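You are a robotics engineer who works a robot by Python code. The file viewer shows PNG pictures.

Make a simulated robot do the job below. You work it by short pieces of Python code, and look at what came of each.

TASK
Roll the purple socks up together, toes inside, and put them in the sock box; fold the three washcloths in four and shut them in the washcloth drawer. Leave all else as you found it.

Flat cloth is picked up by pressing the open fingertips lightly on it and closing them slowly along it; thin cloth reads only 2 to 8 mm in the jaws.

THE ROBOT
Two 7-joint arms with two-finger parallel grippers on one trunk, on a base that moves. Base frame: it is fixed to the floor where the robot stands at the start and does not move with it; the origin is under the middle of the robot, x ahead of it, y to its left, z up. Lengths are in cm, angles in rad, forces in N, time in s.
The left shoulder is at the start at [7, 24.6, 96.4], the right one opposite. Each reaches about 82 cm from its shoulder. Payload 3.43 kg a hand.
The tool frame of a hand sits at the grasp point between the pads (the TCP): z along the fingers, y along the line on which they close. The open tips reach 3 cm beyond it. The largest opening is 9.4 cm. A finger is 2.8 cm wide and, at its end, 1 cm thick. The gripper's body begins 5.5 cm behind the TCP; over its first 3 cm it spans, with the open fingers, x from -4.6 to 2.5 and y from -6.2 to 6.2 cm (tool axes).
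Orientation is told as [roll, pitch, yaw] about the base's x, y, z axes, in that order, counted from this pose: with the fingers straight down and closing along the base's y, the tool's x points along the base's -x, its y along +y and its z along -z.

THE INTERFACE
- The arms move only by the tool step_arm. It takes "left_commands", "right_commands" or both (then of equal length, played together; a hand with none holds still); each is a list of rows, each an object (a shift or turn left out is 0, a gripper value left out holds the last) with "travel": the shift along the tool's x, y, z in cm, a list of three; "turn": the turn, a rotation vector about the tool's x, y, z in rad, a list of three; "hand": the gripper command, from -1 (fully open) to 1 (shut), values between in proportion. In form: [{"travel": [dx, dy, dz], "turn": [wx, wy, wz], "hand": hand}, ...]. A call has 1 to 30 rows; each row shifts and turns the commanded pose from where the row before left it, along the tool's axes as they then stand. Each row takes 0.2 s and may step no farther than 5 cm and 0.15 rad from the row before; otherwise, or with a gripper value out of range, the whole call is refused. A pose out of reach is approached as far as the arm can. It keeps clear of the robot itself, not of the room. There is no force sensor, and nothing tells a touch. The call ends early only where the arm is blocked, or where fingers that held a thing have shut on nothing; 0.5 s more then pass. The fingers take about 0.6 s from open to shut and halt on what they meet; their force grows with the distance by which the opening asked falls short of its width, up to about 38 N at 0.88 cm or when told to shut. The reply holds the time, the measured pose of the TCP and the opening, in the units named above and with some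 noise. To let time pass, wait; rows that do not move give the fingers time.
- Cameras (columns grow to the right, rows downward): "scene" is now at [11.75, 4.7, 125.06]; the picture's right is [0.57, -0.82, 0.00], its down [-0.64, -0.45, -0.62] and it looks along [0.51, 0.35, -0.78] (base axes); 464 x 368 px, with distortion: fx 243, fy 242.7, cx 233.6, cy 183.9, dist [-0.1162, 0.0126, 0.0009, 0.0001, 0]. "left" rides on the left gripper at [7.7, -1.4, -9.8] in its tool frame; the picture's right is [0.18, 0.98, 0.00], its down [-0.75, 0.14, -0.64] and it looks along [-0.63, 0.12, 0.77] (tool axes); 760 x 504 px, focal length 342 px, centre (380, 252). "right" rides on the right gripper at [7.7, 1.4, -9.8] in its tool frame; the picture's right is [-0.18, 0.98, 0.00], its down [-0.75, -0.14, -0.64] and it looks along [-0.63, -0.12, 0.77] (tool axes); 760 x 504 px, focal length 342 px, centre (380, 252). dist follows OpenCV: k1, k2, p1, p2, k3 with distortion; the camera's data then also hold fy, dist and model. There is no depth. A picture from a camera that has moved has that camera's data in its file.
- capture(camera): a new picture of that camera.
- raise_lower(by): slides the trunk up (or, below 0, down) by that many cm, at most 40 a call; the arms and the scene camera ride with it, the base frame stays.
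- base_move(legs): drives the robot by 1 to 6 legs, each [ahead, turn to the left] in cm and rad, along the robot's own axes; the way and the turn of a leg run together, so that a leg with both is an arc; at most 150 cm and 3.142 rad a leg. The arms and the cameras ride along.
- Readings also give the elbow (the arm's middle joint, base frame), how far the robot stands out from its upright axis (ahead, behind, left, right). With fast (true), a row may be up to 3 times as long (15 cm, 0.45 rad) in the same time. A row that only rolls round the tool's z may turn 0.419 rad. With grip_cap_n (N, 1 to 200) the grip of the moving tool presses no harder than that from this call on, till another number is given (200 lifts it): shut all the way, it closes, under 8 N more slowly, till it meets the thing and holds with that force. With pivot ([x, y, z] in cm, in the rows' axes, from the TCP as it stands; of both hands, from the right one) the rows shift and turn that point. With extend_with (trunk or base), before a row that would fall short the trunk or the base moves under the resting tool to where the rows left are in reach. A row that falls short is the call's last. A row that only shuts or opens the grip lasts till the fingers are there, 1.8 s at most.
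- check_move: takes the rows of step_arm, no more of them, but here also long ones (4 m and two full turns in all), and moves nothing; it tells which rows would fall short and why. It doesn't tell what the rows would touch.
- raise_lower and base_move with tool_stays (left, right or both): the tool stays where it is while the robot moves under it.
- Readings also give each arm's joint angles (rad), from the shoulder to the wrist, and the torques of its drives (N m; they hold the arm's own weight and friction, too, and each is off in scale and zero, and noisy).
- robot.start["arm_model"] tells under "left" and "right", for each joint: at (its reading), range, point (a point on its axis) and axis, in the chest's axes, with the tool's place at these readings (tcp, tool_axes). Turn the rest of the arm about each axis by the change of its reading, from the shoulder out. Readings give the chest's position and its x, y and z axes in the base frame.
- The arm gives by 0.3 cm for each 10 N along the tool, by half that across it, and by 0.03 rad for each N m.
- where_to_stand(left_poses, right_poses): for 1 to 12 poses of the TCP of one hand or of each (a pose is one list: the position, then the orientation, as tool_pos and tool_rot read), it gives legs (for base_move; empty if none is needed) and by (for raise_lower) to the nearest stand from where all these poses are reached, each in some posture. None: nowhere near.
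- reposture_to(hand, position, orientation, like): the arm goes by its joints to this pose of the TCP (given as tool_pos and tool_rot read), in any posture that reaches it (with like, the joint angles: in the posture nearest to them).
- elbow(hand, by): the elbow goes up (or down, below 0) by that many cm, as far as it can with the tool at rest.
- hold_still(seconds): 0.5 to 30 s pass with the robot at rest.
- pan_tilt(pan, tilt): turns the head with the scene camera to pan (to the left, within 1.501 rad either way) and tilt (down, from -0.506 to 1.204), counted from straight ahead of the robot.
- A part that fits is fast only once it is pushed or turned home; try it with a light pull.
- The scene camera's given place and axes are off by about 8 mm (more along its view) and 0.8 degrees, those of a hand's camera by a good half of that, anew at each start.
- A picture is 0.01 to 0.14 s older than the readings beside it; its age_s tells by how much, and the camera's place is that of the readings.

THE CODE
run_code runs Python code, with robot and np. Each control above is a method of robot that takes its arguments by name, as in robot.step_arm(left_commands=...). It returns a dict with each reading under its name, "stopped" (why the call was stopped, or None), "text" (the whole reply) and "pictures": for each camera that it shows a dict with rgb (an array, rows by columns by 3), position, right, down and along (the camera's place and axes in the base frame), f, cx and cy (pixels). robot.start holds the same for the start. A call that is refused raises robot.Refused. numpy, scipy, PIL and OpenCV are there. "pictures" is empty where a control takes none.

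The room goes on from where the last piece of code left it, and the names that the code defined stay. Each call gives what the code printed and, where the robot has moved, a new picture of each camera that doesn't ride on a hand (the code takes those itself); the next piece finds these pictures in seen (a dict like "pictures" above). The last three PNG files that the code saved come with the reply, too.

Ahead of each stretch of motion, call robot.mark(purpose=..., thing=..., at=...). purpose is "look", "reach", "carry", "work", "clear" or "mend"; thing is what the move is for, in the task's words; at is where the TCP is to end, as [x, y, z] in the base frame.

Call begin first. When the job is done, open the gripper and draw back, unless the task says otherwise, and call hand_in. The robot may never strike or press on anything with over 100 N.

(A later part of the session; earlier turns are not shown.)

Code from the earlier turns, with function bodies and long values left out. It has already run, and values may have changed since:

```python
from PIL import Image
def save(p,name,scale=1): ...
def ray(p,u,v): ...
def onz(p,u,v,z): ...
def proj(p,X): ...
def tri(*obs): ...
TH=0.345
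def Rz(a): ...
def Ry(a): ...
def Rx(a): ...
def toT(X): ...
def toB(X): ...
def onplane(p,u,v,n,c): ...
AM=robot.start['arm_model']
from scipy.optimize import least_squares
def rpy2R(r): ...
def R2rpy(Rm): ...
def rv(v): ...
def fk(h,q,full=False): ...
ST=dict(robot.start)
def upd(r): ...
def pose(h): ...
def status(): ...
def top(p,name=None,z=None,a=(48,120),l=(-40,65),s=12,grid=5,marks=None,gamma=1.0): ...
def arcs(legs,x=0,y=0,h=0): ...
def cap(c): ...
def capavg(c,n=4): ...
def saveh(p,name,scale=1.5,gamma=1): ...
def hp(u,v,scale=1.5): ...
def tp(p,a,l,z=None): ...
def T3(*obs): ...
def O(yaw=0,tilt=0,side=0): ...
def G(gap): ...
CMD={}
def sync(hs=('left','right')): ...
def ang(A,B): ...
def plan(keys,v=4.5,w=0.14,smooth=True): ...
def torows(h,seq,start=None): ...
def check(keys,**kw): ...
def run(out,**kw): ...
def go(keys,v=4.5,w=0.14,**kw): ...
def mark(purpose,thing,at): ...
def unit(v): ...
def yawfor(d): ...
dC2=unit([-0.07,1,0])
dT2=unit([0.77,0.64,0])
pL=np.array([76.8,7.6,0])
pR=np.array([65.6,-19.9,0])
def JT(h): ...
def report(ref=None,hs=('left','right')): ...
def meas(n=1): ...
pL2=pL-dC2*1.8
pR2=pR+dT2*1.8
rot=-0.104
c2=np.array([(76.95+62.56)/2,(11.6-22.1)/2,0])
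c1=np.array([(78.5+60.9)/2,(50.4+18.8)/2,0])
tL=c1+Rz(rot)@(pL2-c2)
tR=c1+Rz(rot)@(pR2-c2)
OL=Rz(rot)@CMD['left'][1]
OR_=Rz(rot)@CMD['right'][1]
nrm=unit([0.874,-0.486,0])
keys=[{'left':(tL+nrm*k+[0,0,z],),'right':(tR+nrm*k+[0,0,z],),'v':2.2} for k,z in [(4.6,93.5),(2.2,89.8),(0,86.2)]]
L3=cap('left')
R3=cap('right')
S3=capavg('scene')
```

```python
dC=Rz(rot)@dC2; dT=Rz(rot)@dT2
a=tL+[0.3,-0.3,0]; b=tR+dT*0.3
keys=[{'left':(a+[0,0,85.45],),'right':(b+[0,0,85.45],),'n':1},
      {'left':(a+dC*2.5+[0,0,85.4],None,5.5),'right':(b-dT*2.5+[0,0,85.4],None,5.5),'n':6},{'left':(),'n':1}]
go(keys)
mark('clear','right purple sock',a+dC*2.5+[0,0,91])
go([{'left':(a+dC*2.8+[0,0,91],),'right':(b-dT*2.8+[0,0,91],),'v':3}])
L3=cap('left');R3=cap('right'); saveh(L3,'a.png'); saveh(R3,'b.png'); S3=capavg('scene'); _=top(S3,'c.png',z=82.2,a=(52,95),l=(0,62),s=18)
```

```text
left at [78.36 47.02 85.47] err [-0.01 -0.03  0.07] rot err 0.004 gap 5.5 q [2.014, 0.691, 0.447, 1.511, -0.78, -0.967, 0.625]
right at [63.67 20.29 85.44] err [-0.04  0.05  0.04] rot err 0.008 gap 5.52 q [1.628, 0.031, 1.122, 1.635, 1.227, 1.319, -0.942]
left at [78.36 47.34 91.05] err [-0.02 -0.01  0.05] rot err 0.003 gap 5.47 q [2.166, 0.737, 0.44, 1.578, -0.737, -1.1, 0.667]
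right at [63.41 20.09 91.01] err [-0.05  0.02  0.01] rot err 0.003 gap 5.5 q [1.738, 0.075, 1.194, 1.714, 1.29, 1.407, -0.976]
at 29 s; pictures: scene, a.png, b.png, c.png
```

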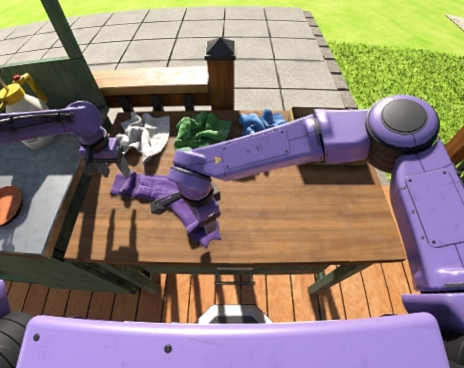

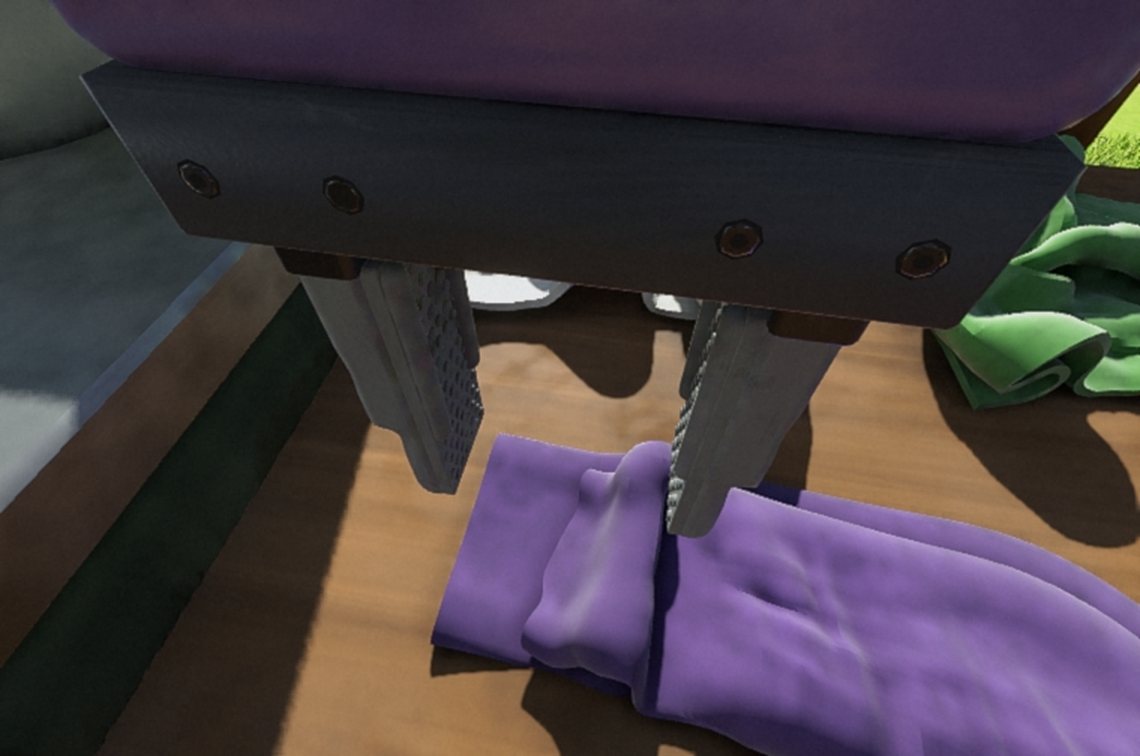

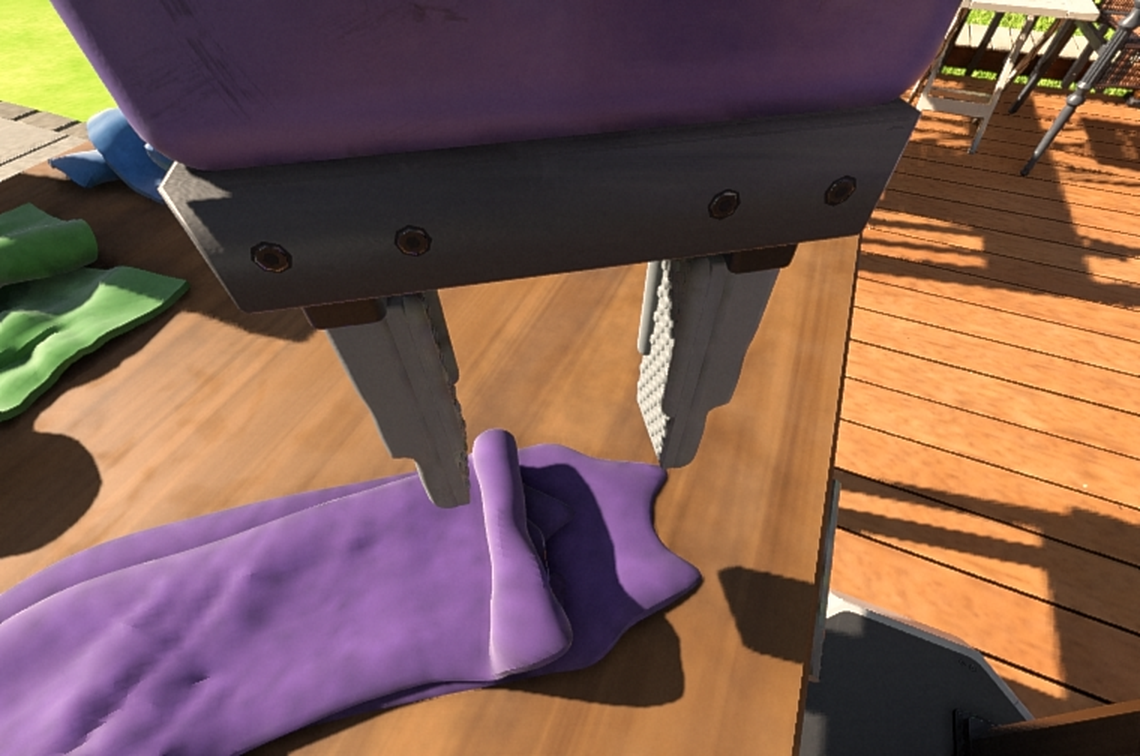

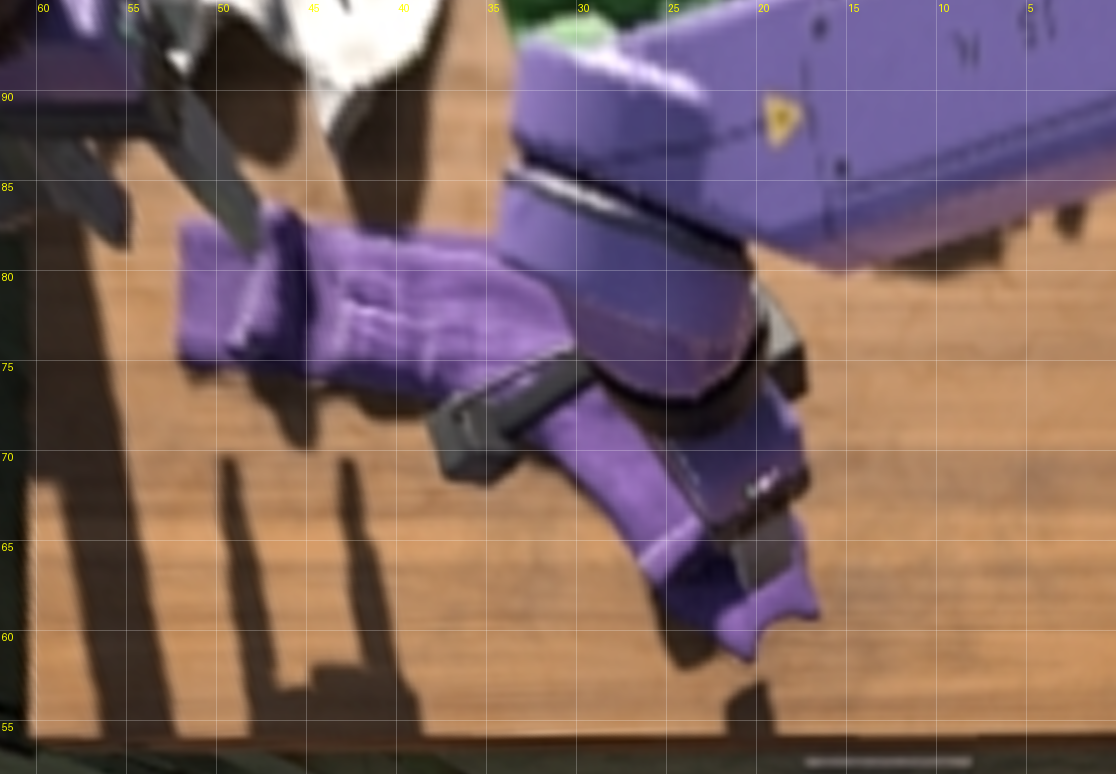

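```python
def crop(p,name,box,scale=4,gamma=0.7):
    "box in the 1.5x turned picture's pixels"
    im=np.asarray(p['rgb'])[::-1,::-1]; im=(255*(im/255.)**gamma).astype('uint8')
    b=[int(x/1.5) for x in box]; I=Image.fromarray(np.ascontiguousarray(im)).crop(b); I.resize((I.width*scale,I.height*scale),Image.LANCZOS).save(name)
R3=capavg('right',6); L3=capavg('left',6)
crop(R3,'a.png',(390,390,750,720),5,0.55); crop(L3,'b.png',(405,390,780,750),5,0.7)
def intool(h,X): p,Rm=pose(h); return Rm.T@(np.array(X)-p)
for nm,u,v,z in [('s1 notch',653,527,82.2),('s2 far tip',570,520,82.5),('ridge base in near',497,678,82.4),('ridge top far',495,432,84.5),('cone tip',571,637,83.5)]:
    X=toT(onz(R3,*hp(u,v),z)); print(nm,X,intool('right',X))
for nm,u,v,z in [('s1 cuff far',498,435,82.2),('s1 cuff near',432,642,82.6),('s2 far corner',585,470,82.8),('s2 near corner',525,640,83),('ridge base near',650,712,82.4),('ridge top far',650,443,84.5)]:
    X=toT(onz(L3,*hp(u,v),z)); print(nm,X,intool('left',X))
```

```text
s1 notch [60.61 18.55 82.2 ] [ 0.28 -3.2   8.8 ]
s2 far tip [63.56 19.67 82.5 ] [-0.44 -0.12  8.51]
ridge base in near [63.6  25.35 82.4 ] [4.26 3.08 8.62]
ridge top far [67.23 18.38 84.5 ] [-3.55  2.2   6.51]
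cone tip [61.84 23.58 83.5 ] [3.78 0.63 7.51]
s1 cuff far [82.48 50.99 82.2 ] [-4.01  3.8   8.83]
s1 cuff near [74.08 51.07 82.6 ] [4.39 3.6  8.45]
s2 far corner [81.01 46.99 82.8 ] [-2.68 -0.25  8.25]
s2 near corner [74.52 48.05 83.  ] [3.85 0.6  8.06]
ridge base near [73.26 43.93 82.4 ] [ 4.96 -3.56  8.67]
ridge top far [81.57 44.63 84.5 ] [-3.31 -2.59  6.55]
at 29 s; pictures: a.png, b.png
```

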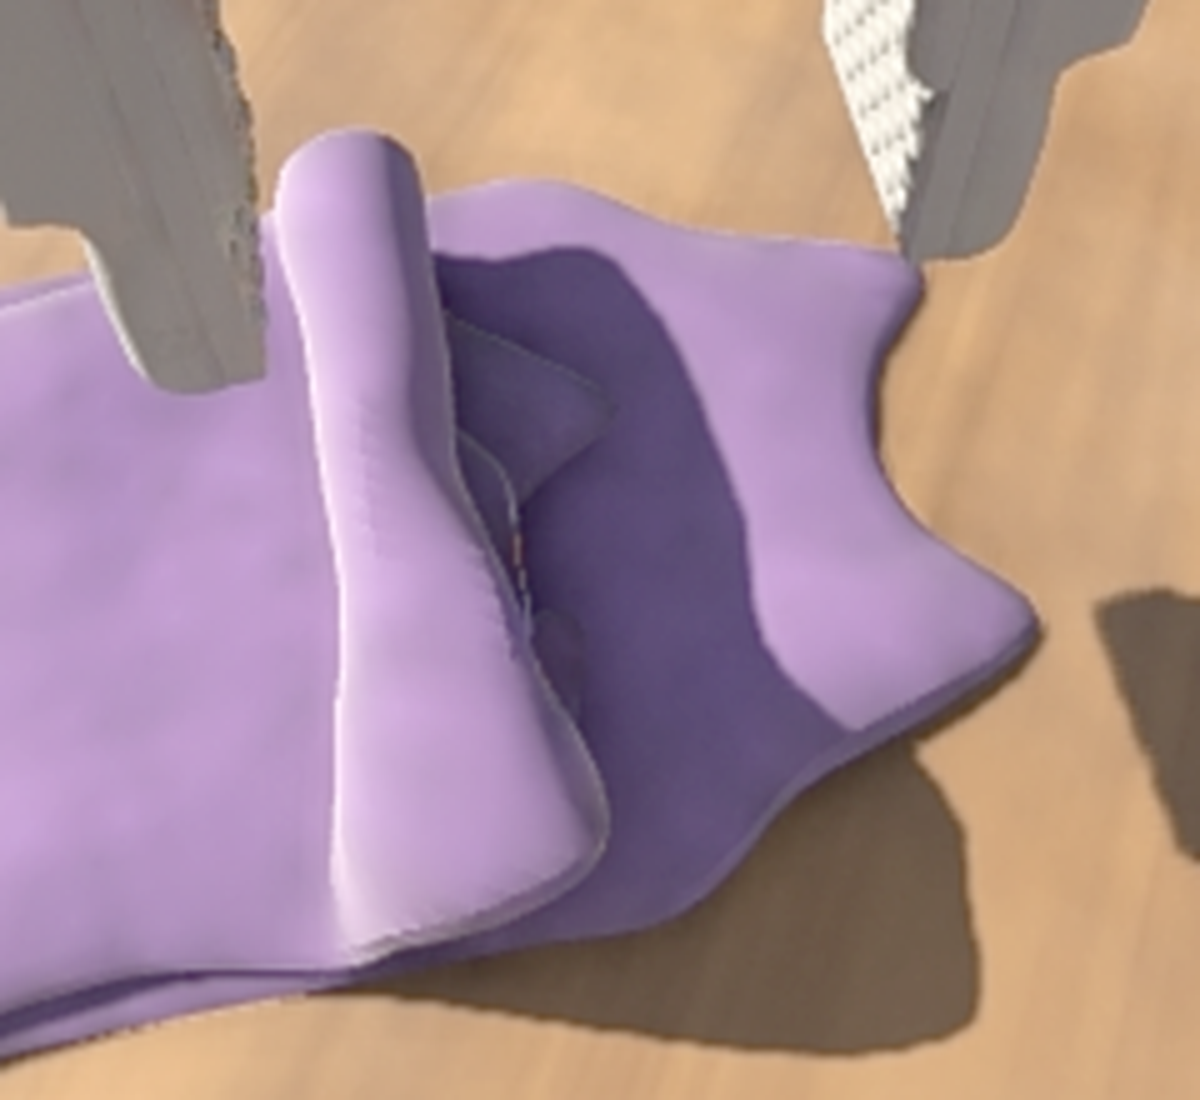

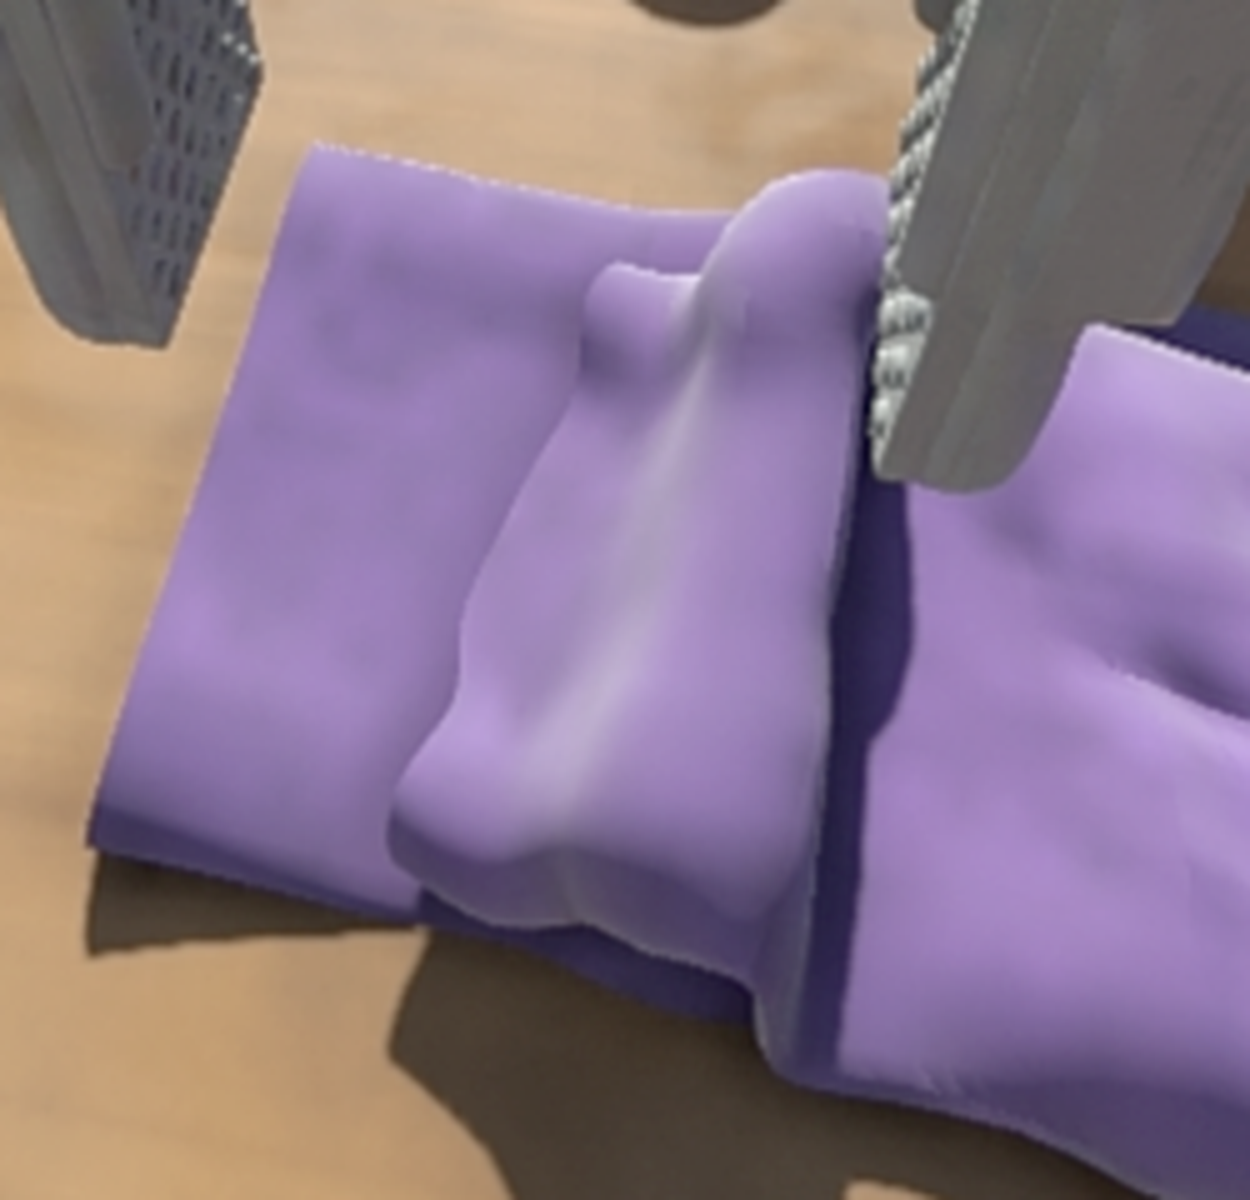

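```python
def fromtool(h,v,z=None):
    p,Rm=CMD[h]; X=p+Rm@np.array(v,float)
    if z is not None: X[2]=z
    return X
a=fromtool('left',[0.4,-2.45,0],0); b=fromtool('right',[-0.5,2.25,0],0)
mark('work','upper purple sock',a+dC*1.8+[0,0,85.2])
keys=[{'left':(a+[0,0,88.6],None,3.0),'right':(b+[0,0,88.6],None,2.7),'n':3},{'left':(),'n':1},
      {'left':(a+[0,0,85.2],),'right':(b+[0,0,85.2],),'n':3}]
go(keys)
L3=cap('left');R3=cap('right'); saveh(L3,'a.png'); saveh(R3,'b.png',gamma=0.7)
```

```text
left at [77.88 44.9  85.5 ] err [-0.01 -0.02  0.3 ] rot err 0.000 gap 3.04 q [2.018, 0.665, 0.459, 1.552, -0.812, -0.955, 0.695]
right at [65.54 20.88 85.43] err [-0.07 -0.02  0.23] rot err 0.006 gap 2.74 q [1.618, 0.005, 1.126, 1.545, 1.257, 1.33, -1.014]
at 31 s; pictures: scene, a.png, b.png
```

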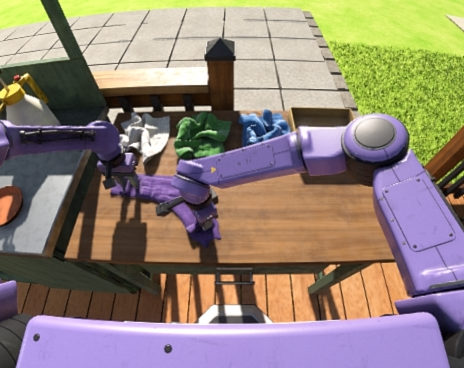

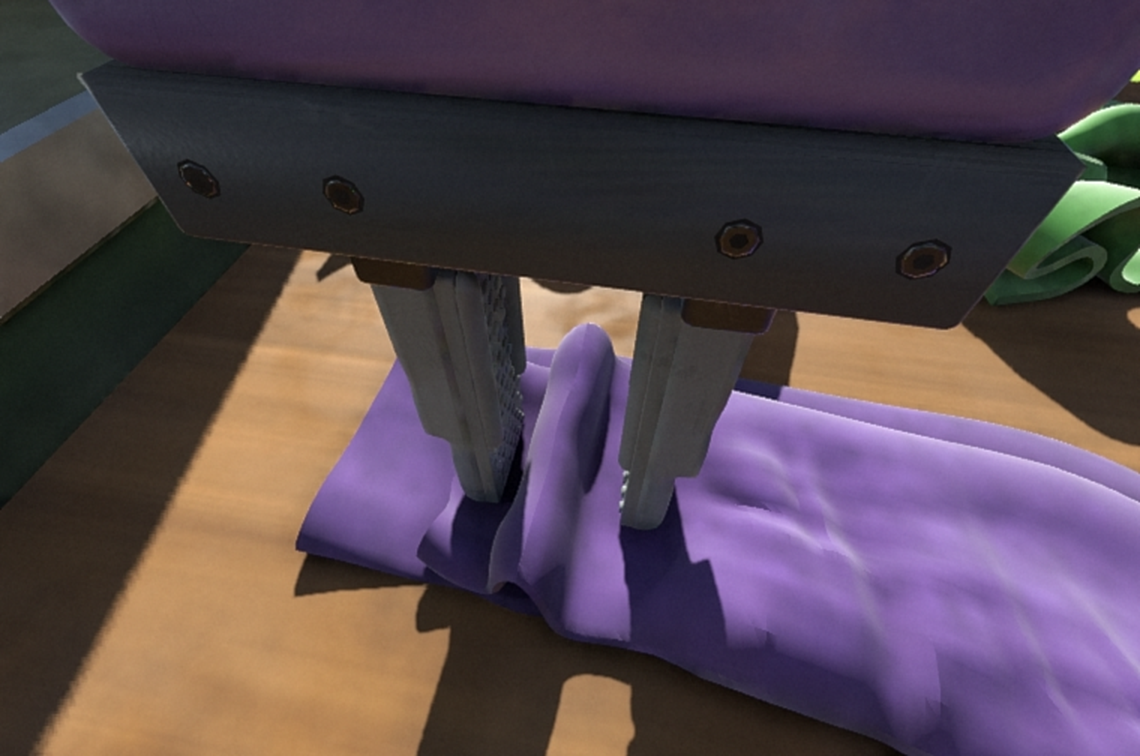

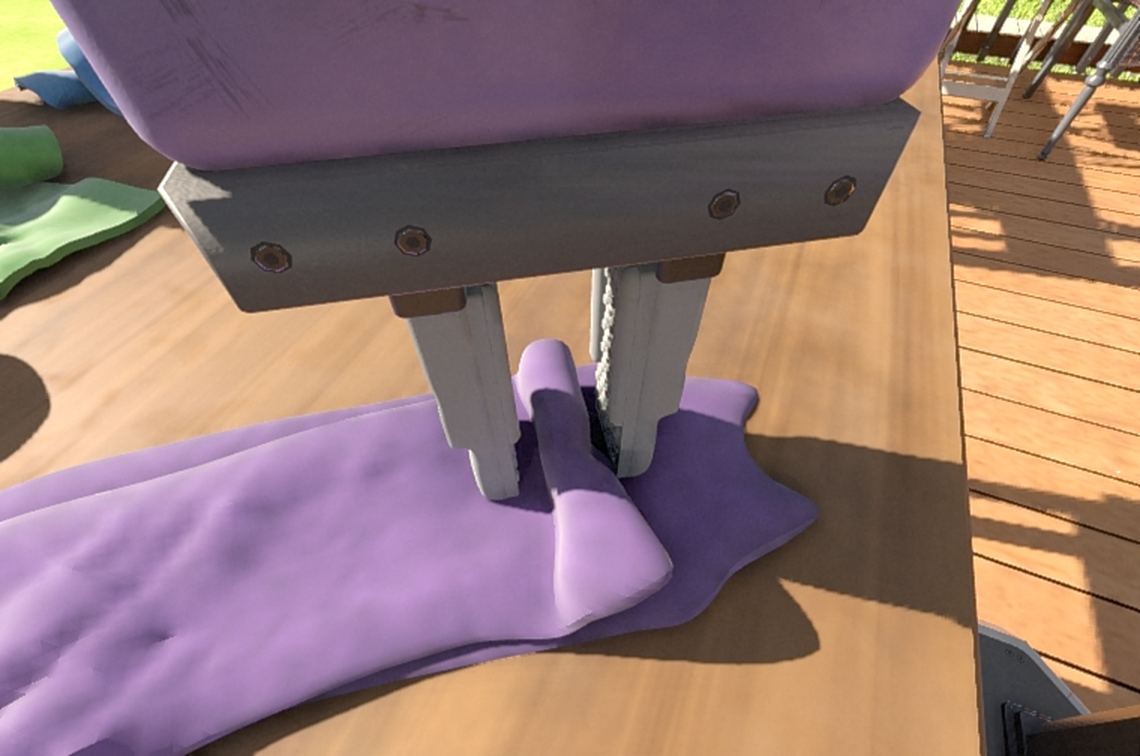

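```python
go([{'left':(a+dC*1.8+[0,0,85.2],None,6.6),'right':(b-dT*1.8+[0,0,85.2],None,6.3),'n':6},{'left':(),'n':1}])
L3=cap('left');R3=cap('right'); saveh(L3,'a.png'); saveh(R3,'b.png',gamma=0.7)
```

```text
left at [77.98 46.52 85.42] err [ 0.02 -0.19  0.22] rot err 0.003 gap 6.6 q [2.018, 0.695, 0.452, 1.534, -0.805, -0.962, 0.651]
right at [64.1  19.96 85.36] err [-0.02  0.05  0.16] rot err 0.012 gap 6.28 q [1.628, 0.042, 1.121, 1.632, 1.23, 1.311, -0.955]
at 32 s; pictures: scene, a.png, b.png
```

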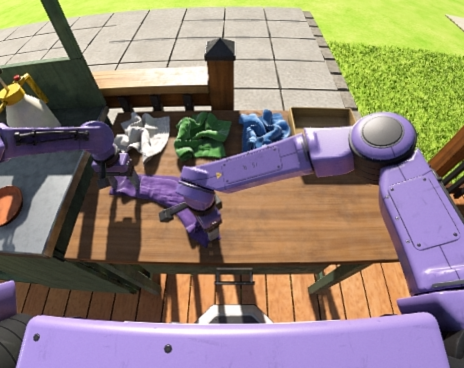

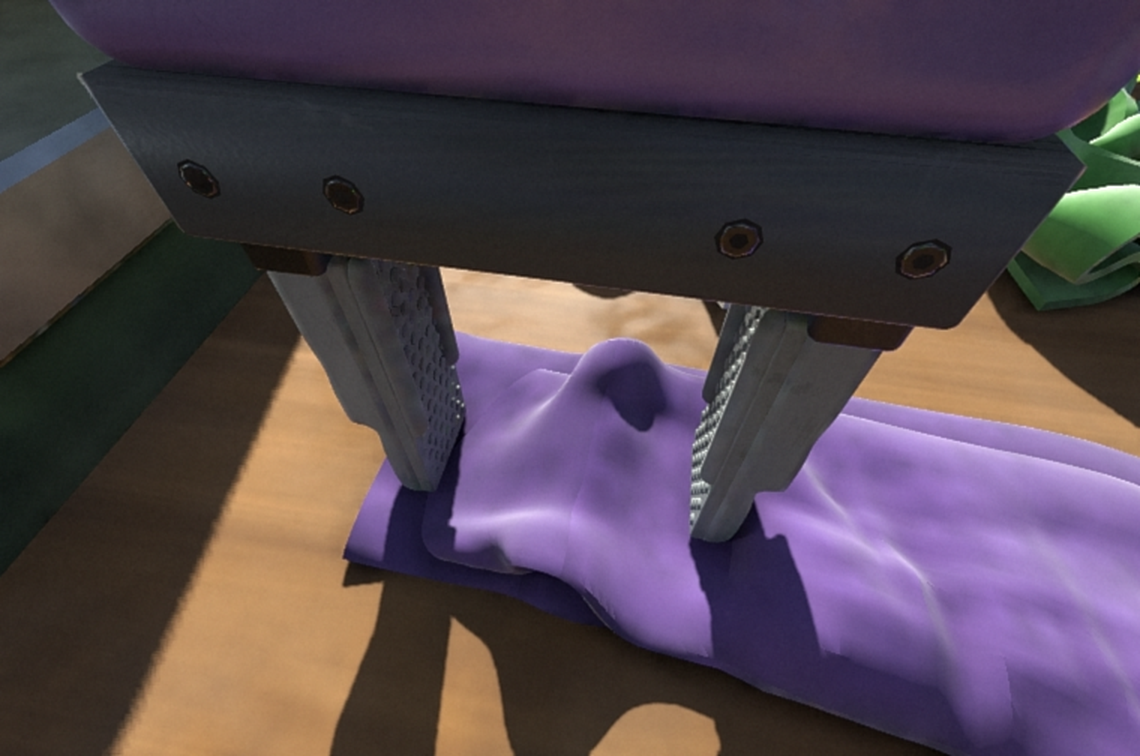

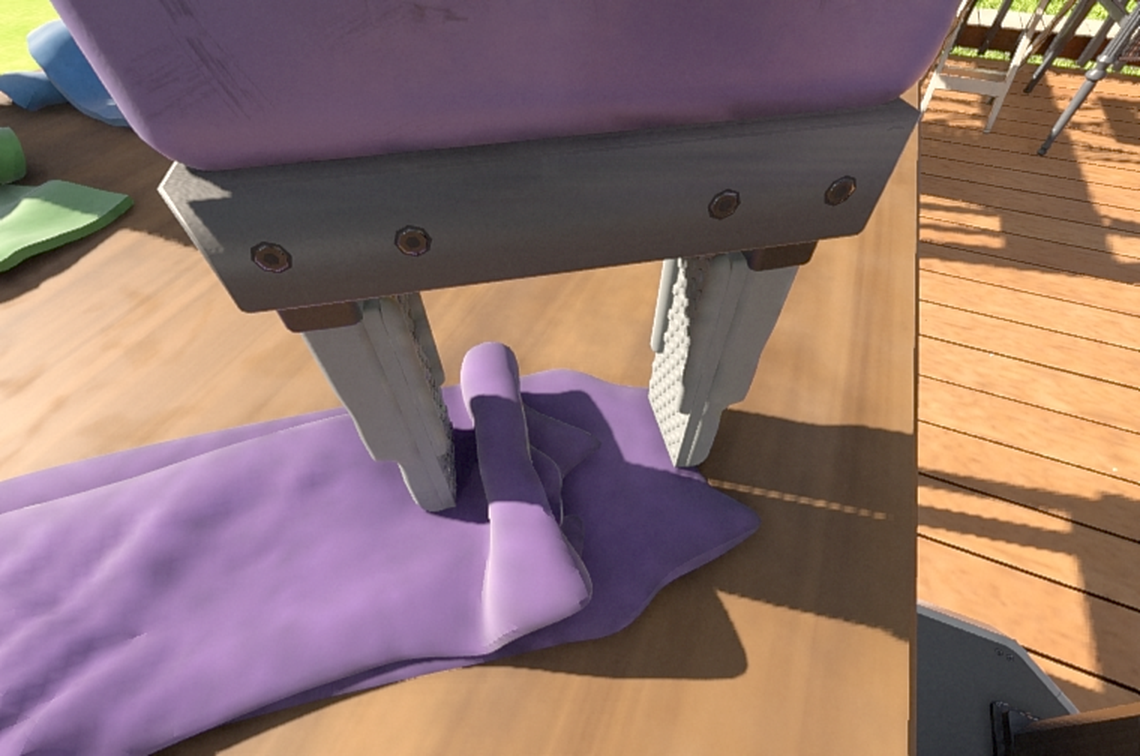

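```python
aL=CMD['left'][0].copy(); bR=CMD['right'][0].copy()
pA=fromtool('right',[0.9,7.2,0],0); print(pA, np.linalg.norm(pA[:2]-[60.6,18.55]))
mark('reach','both purple socks at the foot',pA+[0,0,85.15])
keys=[{'left':(aL+[0,0,4.5],),'right':(bR+[0,0,4],None,5.5),'n':2},
      {'left':(aL+[-3,0,11],),'right':(pA+[0,0,89],),'n':2},
      {'left':(aL+[-8,0,16],None,5),'right':(pA+[0,0,85.15],),'n':3}]
go(keys)
R3=cap('right'); saveh(R3,'b.png',gamma=0.8); L3=cap('left'); saveh(L3,'a.png')
```

```text
[69.6  24.66  0.  ] 10.877258895941813
left at [ 69.92  46.65 101.28] err [-0.04 -0.06  0.08] rot err 0.005 gap 4.99 q [2.707, 0.899, 0.239, 1.986, -0.723, -1.304, 0.857]
right at [69.53 24.65 85.43] err [-0.07 -0.01  0.28] rot err 0.004 gap 5.47 q [1.573, -0.143, 1.141, 1.246, 1.328, 1.377, -1.192]
at 34 s; pictures: scene, b.png, a.png
```

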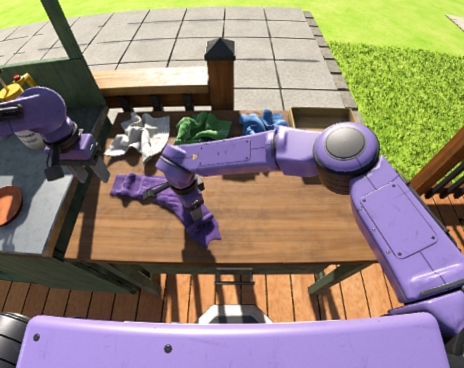

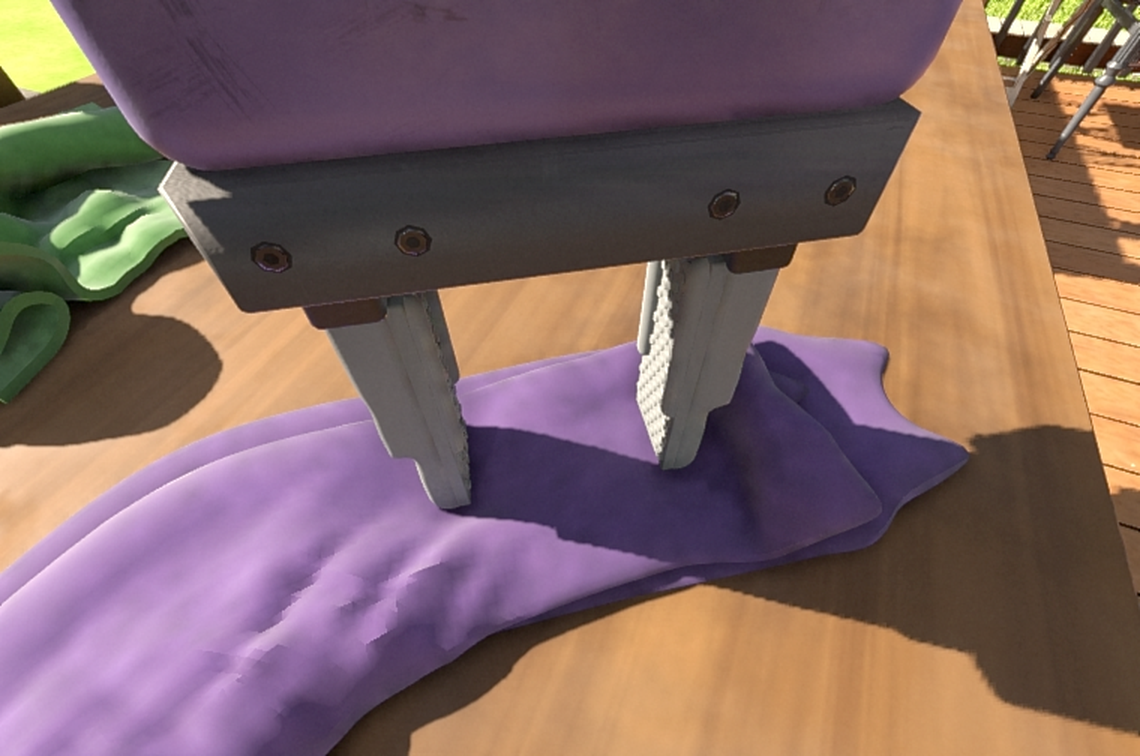

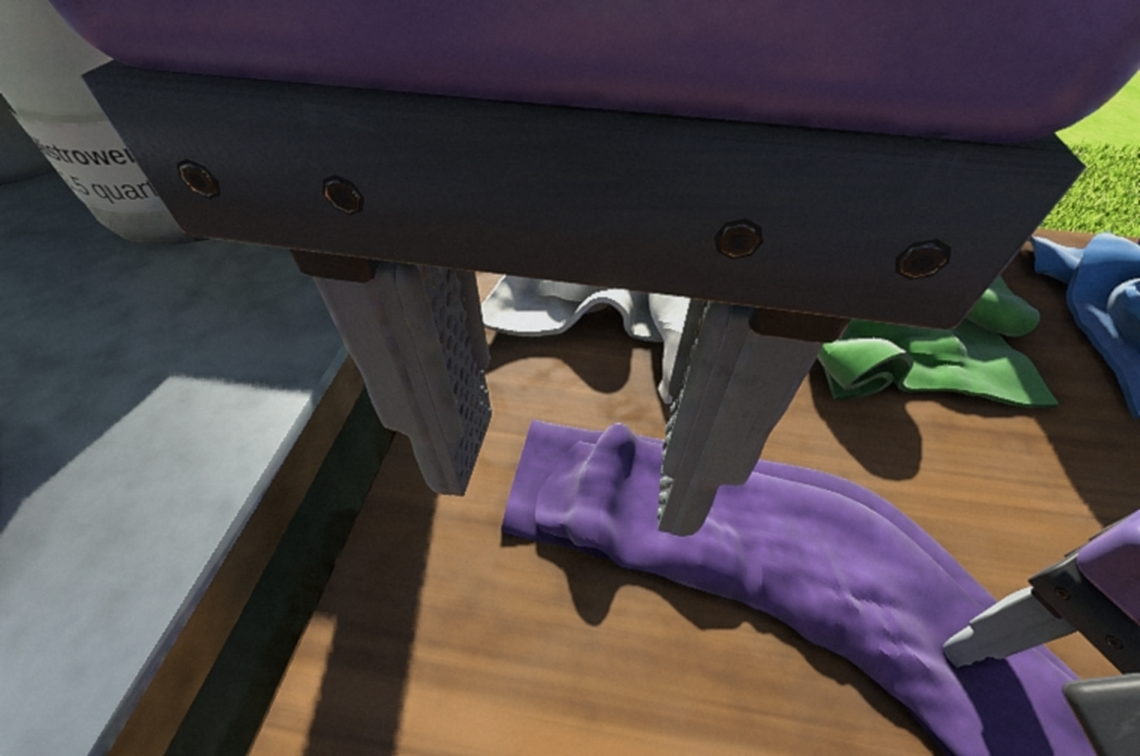

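```python
pA2=pA+dT*1.2
go([{'right':(pA2+[0,0,85.15],None,0),'n':8},{'right':(),'n':1}])
R3=cap('right'); saveh(R3,'b.png',gamma=0.8); L3=cap('left'); saveh(L3,'a.png')
```

```text
right at [70.44 25.27 85.43] err [-0.16 -0.06  0.28] rot err 0.004 gap 0.85 q [1.559, -0.175, 1.143, 1.175, 1.34, 1.389, -1.236]
at 36 s; pictures: scene, b.png, a.png
```

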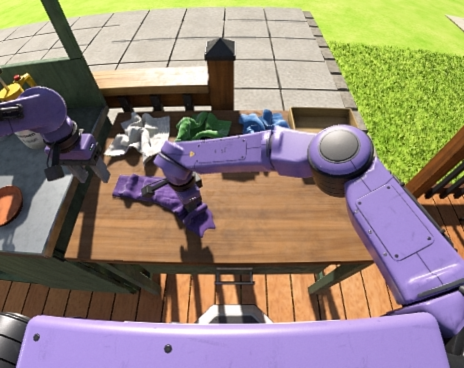

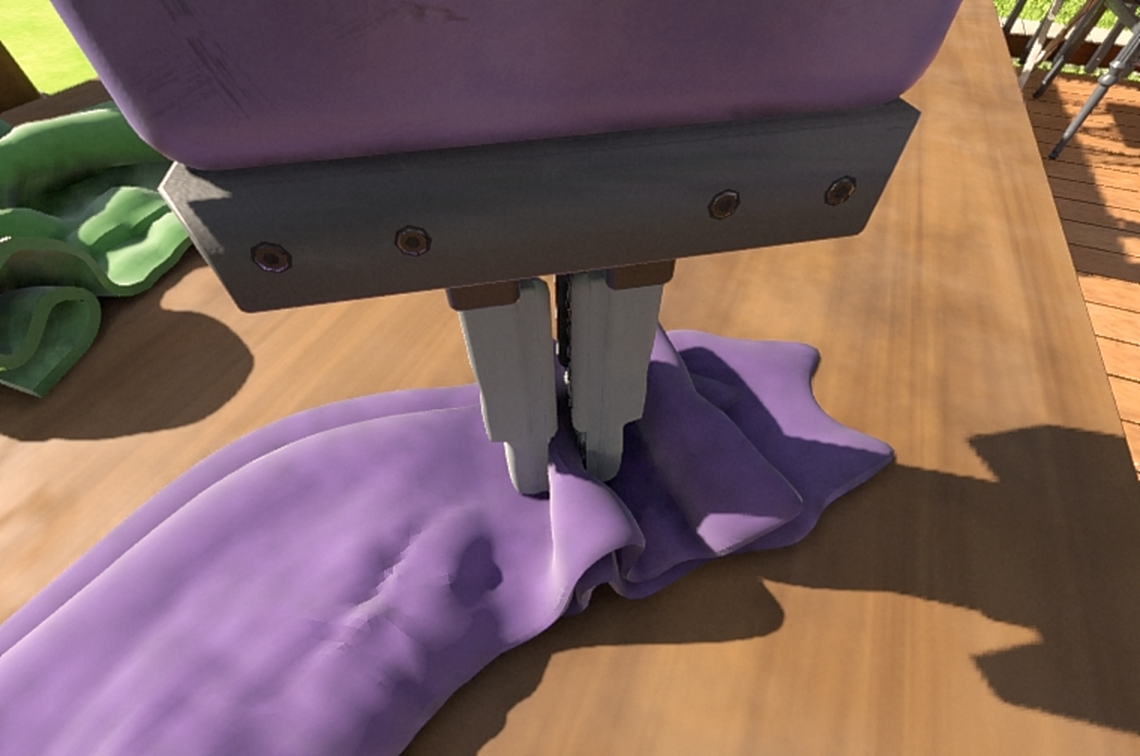

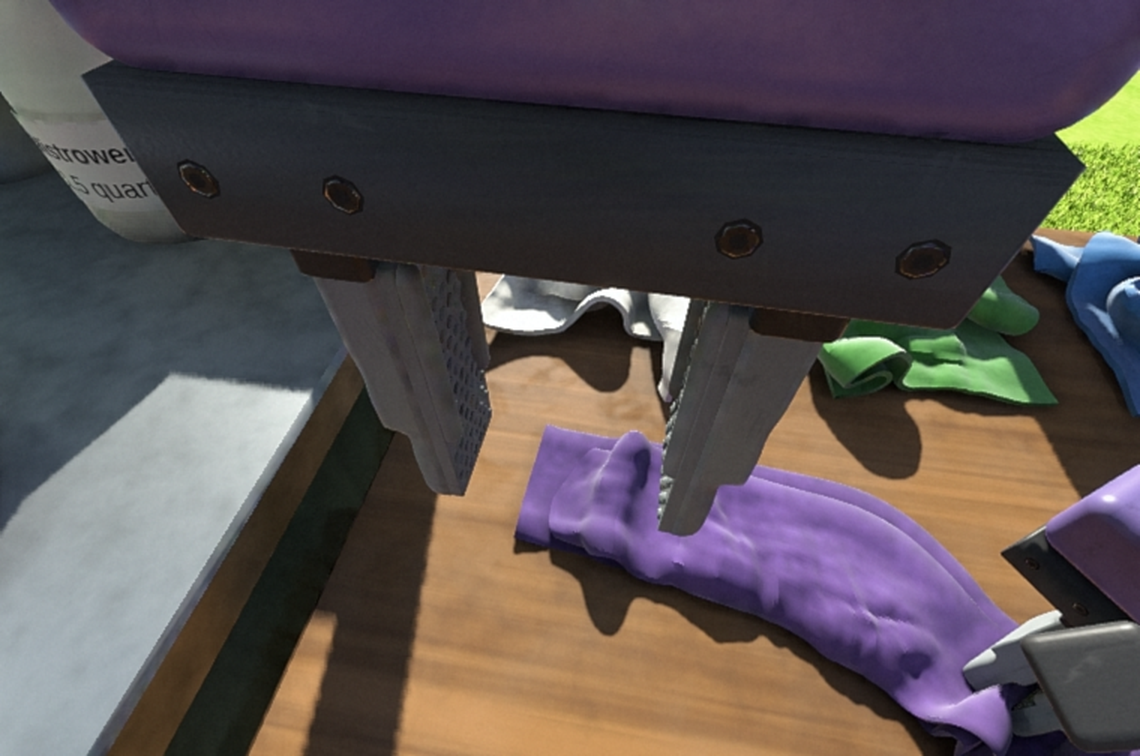

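```python
def chest():
    return toT(ST['chest position']), Rz(-TH)@np.array(ST['chest axes']).T
def FK(h,q,full=False):
    c,C=chest(); o=fk(h,q,True)
    U,_,V=np.linalg.svd(C@o[1]); Rm=U@V
    if full: return c+C@o[0],Rm,c+o[2]@C.T,o[3]@C.T
    return c+C@o[0],Rm
for h in('left','right'):
    p,Rm=FK(h,ST[h+'_joint angles']); print(p-pose(h)[0],ang(Rm,pose(h)[1]))
LIM={h:np.array(AM[h]['range']) for h in AM}
def straight(p,az,q0=(-0.2,0.4,0.5,1.8),h='left'):
    def f(x):
        pos,Rm=FK(h,np.r_[x,0,0,0]); z=Rm[:,2]
        return np.r_[pos-p,50*(np.arctan2(z[1],z[0])-az)]
    s=least_squares(f,q0,bounds=(LIM[h][:4,0],LIM[h][:4,1])); q=s.x
    pos,Rm,pts,_=FK(h,np.r_[q,0,0,0],True)
    # sum q5+q7 at which tool x points up
    up=unit(np.array([0,0,1.])-Rm[:,2]*Rm[2,2]); phi=np.arctan2(up@Rm[:,1],up@Rm[:,0])
    return q,dict(res=round(s.cost,4),pitch=round(float(np.degrees(np.arcsin(Rm[2,2]))),1),elbow=pts[3],sum_xup=round(-phi,3))
for p in ([68,25,90],[68,25,94],[70,28,90],[70,28,94],[72,30,94],[66,22,90],[66,22,94]):
    for az in (-0.35,-0.5,-0.65):
        print(p,az,*straight(np.array(p,float),az))
```

```text
[-0.01 -0.04  0.01] 0.0013095809787122372
[-0.07  0.03  0.01] 0.001315885204965463
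[68, 25, 90] -0.35 [-0.02  0.62  2.57  1.81] {'res': np.float64(137.6557), 'pitch': -7.6, 'elbow': array([33.67, 52.82, 93.84]), 'sum_xup': np.float64(0.501)}
[68, 25, 90] -0.5 [-0.08  0.68  2.57  1.92] {'res': np.float64(59.6636), 'pitch': -6.6, 'elbow': array([32.29, 54.2 , 94.7 ]), 'sum_xup': np.float64(0.505)}
[68, 25, 90] -0.65 [-0.12  0.8   2.57  2.04] {'res': np.float64(15.573), 'pitch': -7.3, 'elbow': array([31.57, 57.06, 97.01]), 'sum_xup': np.float64(0.569)}
[68, 25, 94] -0.35 [0.02 0.64 2.57 1.85] {'res': np.float64(160.9655), 'pitch': -4.1, 'elbow': array([34.75, 53.36, 94.3 ]), 'sum_xup': np.float64(0.543)}
[68, 25, 94] -0.5 [-0.03  0.7   2.57  1.96] {'res': np.float64(76.1918), 'pitch': -3.1, 'elbow': array([33.43, 54.68, 95.1 ]), 'sum_xup': np.float64(0.55)}
[68, 25, 94] -0.65 [-0.06  0.84  2.57  2.08] {'res': np.float64(24.9832), 'pitch': -4.2, 'elbow': array([32.82, 57.71, 97.67]), 'sum_xup': np.float64(0.628)}
[70, 28, 90] -0.35 [0.03 0.76 2.57 1.79] {'res': np.float64(117.2352), 'pitch': -10.1, 'elbow': array([34.91, 56.04, 96.34]), 'sum_xup': np.float64(0.648)}
[70, 28, 90] -0.5 [-0.02  0.83  2.57  1.91] {'res': np.float64(48.8799), 'pitch': -9.6, 'elbow': array([33.75, 57.57, 97.59]), 'sum_xup': np.float64(0.664)}
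[70, 28, 90] -0.65 [-0.06  0.95  2.57  2.03] {'res': np.float64(10.7995), 'pitch': -10.6, 'elbow': array([ 32.99,  59.94, 100.13]), 'sum_xup': np.float64(0.719)}
[70, 28, 94] -0.35 [ 2.61  2.57 -0.13  2.24] {'res': np.float64(15.8776), 'pitch': 0.9, 'elbow': array([21.91, 52.74, 95.76]), 'sum_xup': np.float64(0.416)}
[70, 28, 94] -0.5 [0.04 0.89 2.57 1.96] {'res': np.float64(63.3106), 'pitch': -7.1, 'elbow': array([34.86, 58.8 , 99.01]), 'sum_xup': np.float64(0.743)}
[70, 28, 94] -0.65 [-0.    1.02  2.57  2.08] {'res': np.float64(18.1467), 'pitch': -8.5, 'elbow': array([ 34.14,  61.1 , 101.79]), 'sum_xup': np.float64(0.806)}
[72, 30, 94] -0.35 [ 2.68  2.57 -0.13  2.19] {'res': np.float64(8.9845), 'pitch': 1.6, 'elbow': array([23.44, 52.74, 95.16]), 'sum_xup': np.float64(0.442)}
[72, 30, 94] -0.5 [0.07 0.98 2.57 1.95] {'res': np.float64(47.7502), 'pitch': -8.9, 'elbow': array([ 35.39,  60.47, 101.14]), 'sum_xup': np.float64(0.838)}
[72, 30, 94] -0.65 [0.04 1.1  2.57 2.07] {'res': np.float64(10.3207), 'pitch': -10.4, 'elbow': array([ 34.64,  62.43, 103.97]), 'sum_xup': np.float64(0.895)}
[66, 22, 90] -0.35 [-0.88 -0.15  2.57  2.29] {'res': np.float64(55.3542), 'pitch': -1.8, 'elbow': array([11.42, 31.26, 98.46]), 'sum_xup': np.float64(-0.525)}
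[66, 22, 90] -0.5 [-0.22  0.45  2.57  1.97] {'res': np.float64(61.2123), 'pitch': -1.9, 'elbow': array([28.33, 48.34, 91.68]), 'sum_xup': np.float64(0.239)}
[66, 22, 90] -0.65 [-0.21  0.64  2.57  2.06] {'res': np.float64(16.3872), 'pitch': -3.8, 'elbow': array([29.02, 53.27, 94.21]), 'sum_xup': np.float64(0.385)}
[66, 22, 94] -0.35 [-0.85 -0.11  2.57  2.35] {'res': np.float64(40.6449), 'pitch': 2.4, 'elbow': array([12.01, 32.3 , 97.6 ]), 'sum_xup': np.float64(-0.491)}
[66, 22, 94] -0.5 [-0.63  0.1   2.57  2.28] {'res': np.float64(51.1401), 'pitch': 6.5, 'elbow': array([16.73, 38.59, 93.5 ]), 'sum_xup': np.float64(-0.255)}
[66, 22, 94] -0.65 [-0.19  0.61  2.57  2.11] {'res': np.float64(25.039), 'pitch': 0.8, 'elbow': array([29.59, 52.65, 93.76]), 'sum_xup': np.float64(0.384)}
at 36 s; pictures: none, as the robot has not moved
```

```python
for p in ([72,30,90],[72,30,94],[71,27,90],[71,27,94],[70,24,90],[70,24,94],[68,20,90],[68,20,94],[74,33,90],[74,33,94]):
    for az in (-0.45,-0.55,-0.65,-0.75):
        q,d=straight(np.array(p,float),az,q0=(2.7,2.4,0,2.1))
        if d['res']<0.1: print(p,az,q,d['pitch'],d['elbow'],d['sum_xup'])
```

```text
[72, 30, 90] -0.55 [ 2.79  2.41 -0.29  2.11] -4.4 [26.81 55.95 96.59] 0.528
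[72, 30, 90] -0.65 [ 2.89  2.22 -0.39  2.11] -8.4 [29.82 59.7  99.9 ] 0.682
[72, 30, 94] -0.55 [ 2.78  2.41 -0.24  2.18] -0.3 [26.49 56.08 96.78] 0.548
[72, 30, 94] -0.65 [ 2.86  2.21 -0.3   2.18] -4.4 [ 29.34  59.99 100.31] 0.711
[71, 27, 90] -0.55 [ 2.78  2.52 -0.33  2.12] -2.3 [25.79 53.31 94.82] 0.412
[71, 27, 90] -0.65 [ 2.87  2.34 -0.4   2.12] -5.3 [28.66 57.2  97.37] 0.56
[71, 27, 94] -0.55 [ 2.77  2.52 -0.29  2.19] 1.9 [25.59 53.39 94.93] 0.428
[71, 27, 94] -0.65 [ 2.85  2.34 -0.34  2.19] -1.2 [28.31 57.39 97.61] 0.582
[71, 27, 94] -0.75 [ 2.97  2.15 -0.44  2.2 ] -5.6 [ 31.37  60.9  101.35] 0.742
[70, 24, 90] -0.65 [ 2.85  2.46 -0.44  2.12] -2.9 [27.64 54.6  95.34] 0.443
[70, 24, 90] -0.75 [ 2.97  2.29 -0.53  2.12] -6.1 [30.68 58.1  98.05] 0.587
[70, 24, 94] -0.65 [ 2.84  2.46 -0.39  2.19] 1.3 [27.41 54.71 95.47] 0.461
[70, 24, 94] -0.75 [ 2.95  2.28 -0.47  2.19] -2.1 [30.54 58.4  98.37] 0.617
[68, 20, 90] -0.75 [ 2.91  2.44 -0.56  2.13] -2.8 [28.93 54.71 95.24] 0.426
[68, 20, 94] -0.75 [ 2.9   2.44 -0.51  2.2 ] 1.4 [28.72 54.85 95.36] 0.443
[74, 33, 90] -0.45 [ 2.79  2.49 -0.22  2.06] -3.1 [26.35 54.41 95.47] 0.506
[74, 33, 90] -0.55 [ 2.86  2.29 -0.29  2.06] -6.9 [28.9  58.5  98.65] 0.663
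[74, 33, 90] -0.65 [ 2.97  2.09 -0.41  2.07] -11.8 [ 31.66  61.91 102.83] 0.82
[74, 33, 94] -0.45 [ 2.78  2.49 -0.17  2.14] 1.1 [26.09 54.49 95.59] 0.523
[74, 33, 94] -0.55 [ 2.83  2.29 -0.22  2.14] -2.9 [28.46 58.71 98.94] 0.687
[74, 33, 94] -0.65 [ 2.94  2.06 -0.33  2.13] -8.5 [ 31.56  62.41 103.65] 0.867
at 36 s; pictures: none, as the robot has not moved
```

```python
keys=[{'right':([71,26.5,90],O(-0.85)),'v':2.5},{'right':([71.5,27.5,99.5],O(-0.55)),'v':3}]
check(keys)
mark('carry','both purple socks by the foot',[71.5,27.5,99.5])
go(keys)
R3=cap('right'); saveh(R3,'b.png',gamma=0.8); L3=cap('left'); saveh(L3,'a.png'); S3=capavg('scene')
def scrop(p,name,box,scale=6,gamma=0.8):
    im=(255*(np.asarray(p['rgb'])/255.)**gamma).astype('uint8'); I=Image.fromarray(im).crop(box); I.resize((I.width*scale,I.height*scale),Image.LANCZOS).save(name)
scrop(S3,'c.png',(90,110,290,270))
```

```text
7 rows: every row is in reach
right at [71.43 27.47 99.58] err [-0.07 -0.03  0.08] rot err 0.004 gap 0.81 q [1.822, -0.197, 1.271, 1.154, 1.457, 1.625, -1.798]
at 40 s; pictures: scene, b.png, a.png, c.png
```

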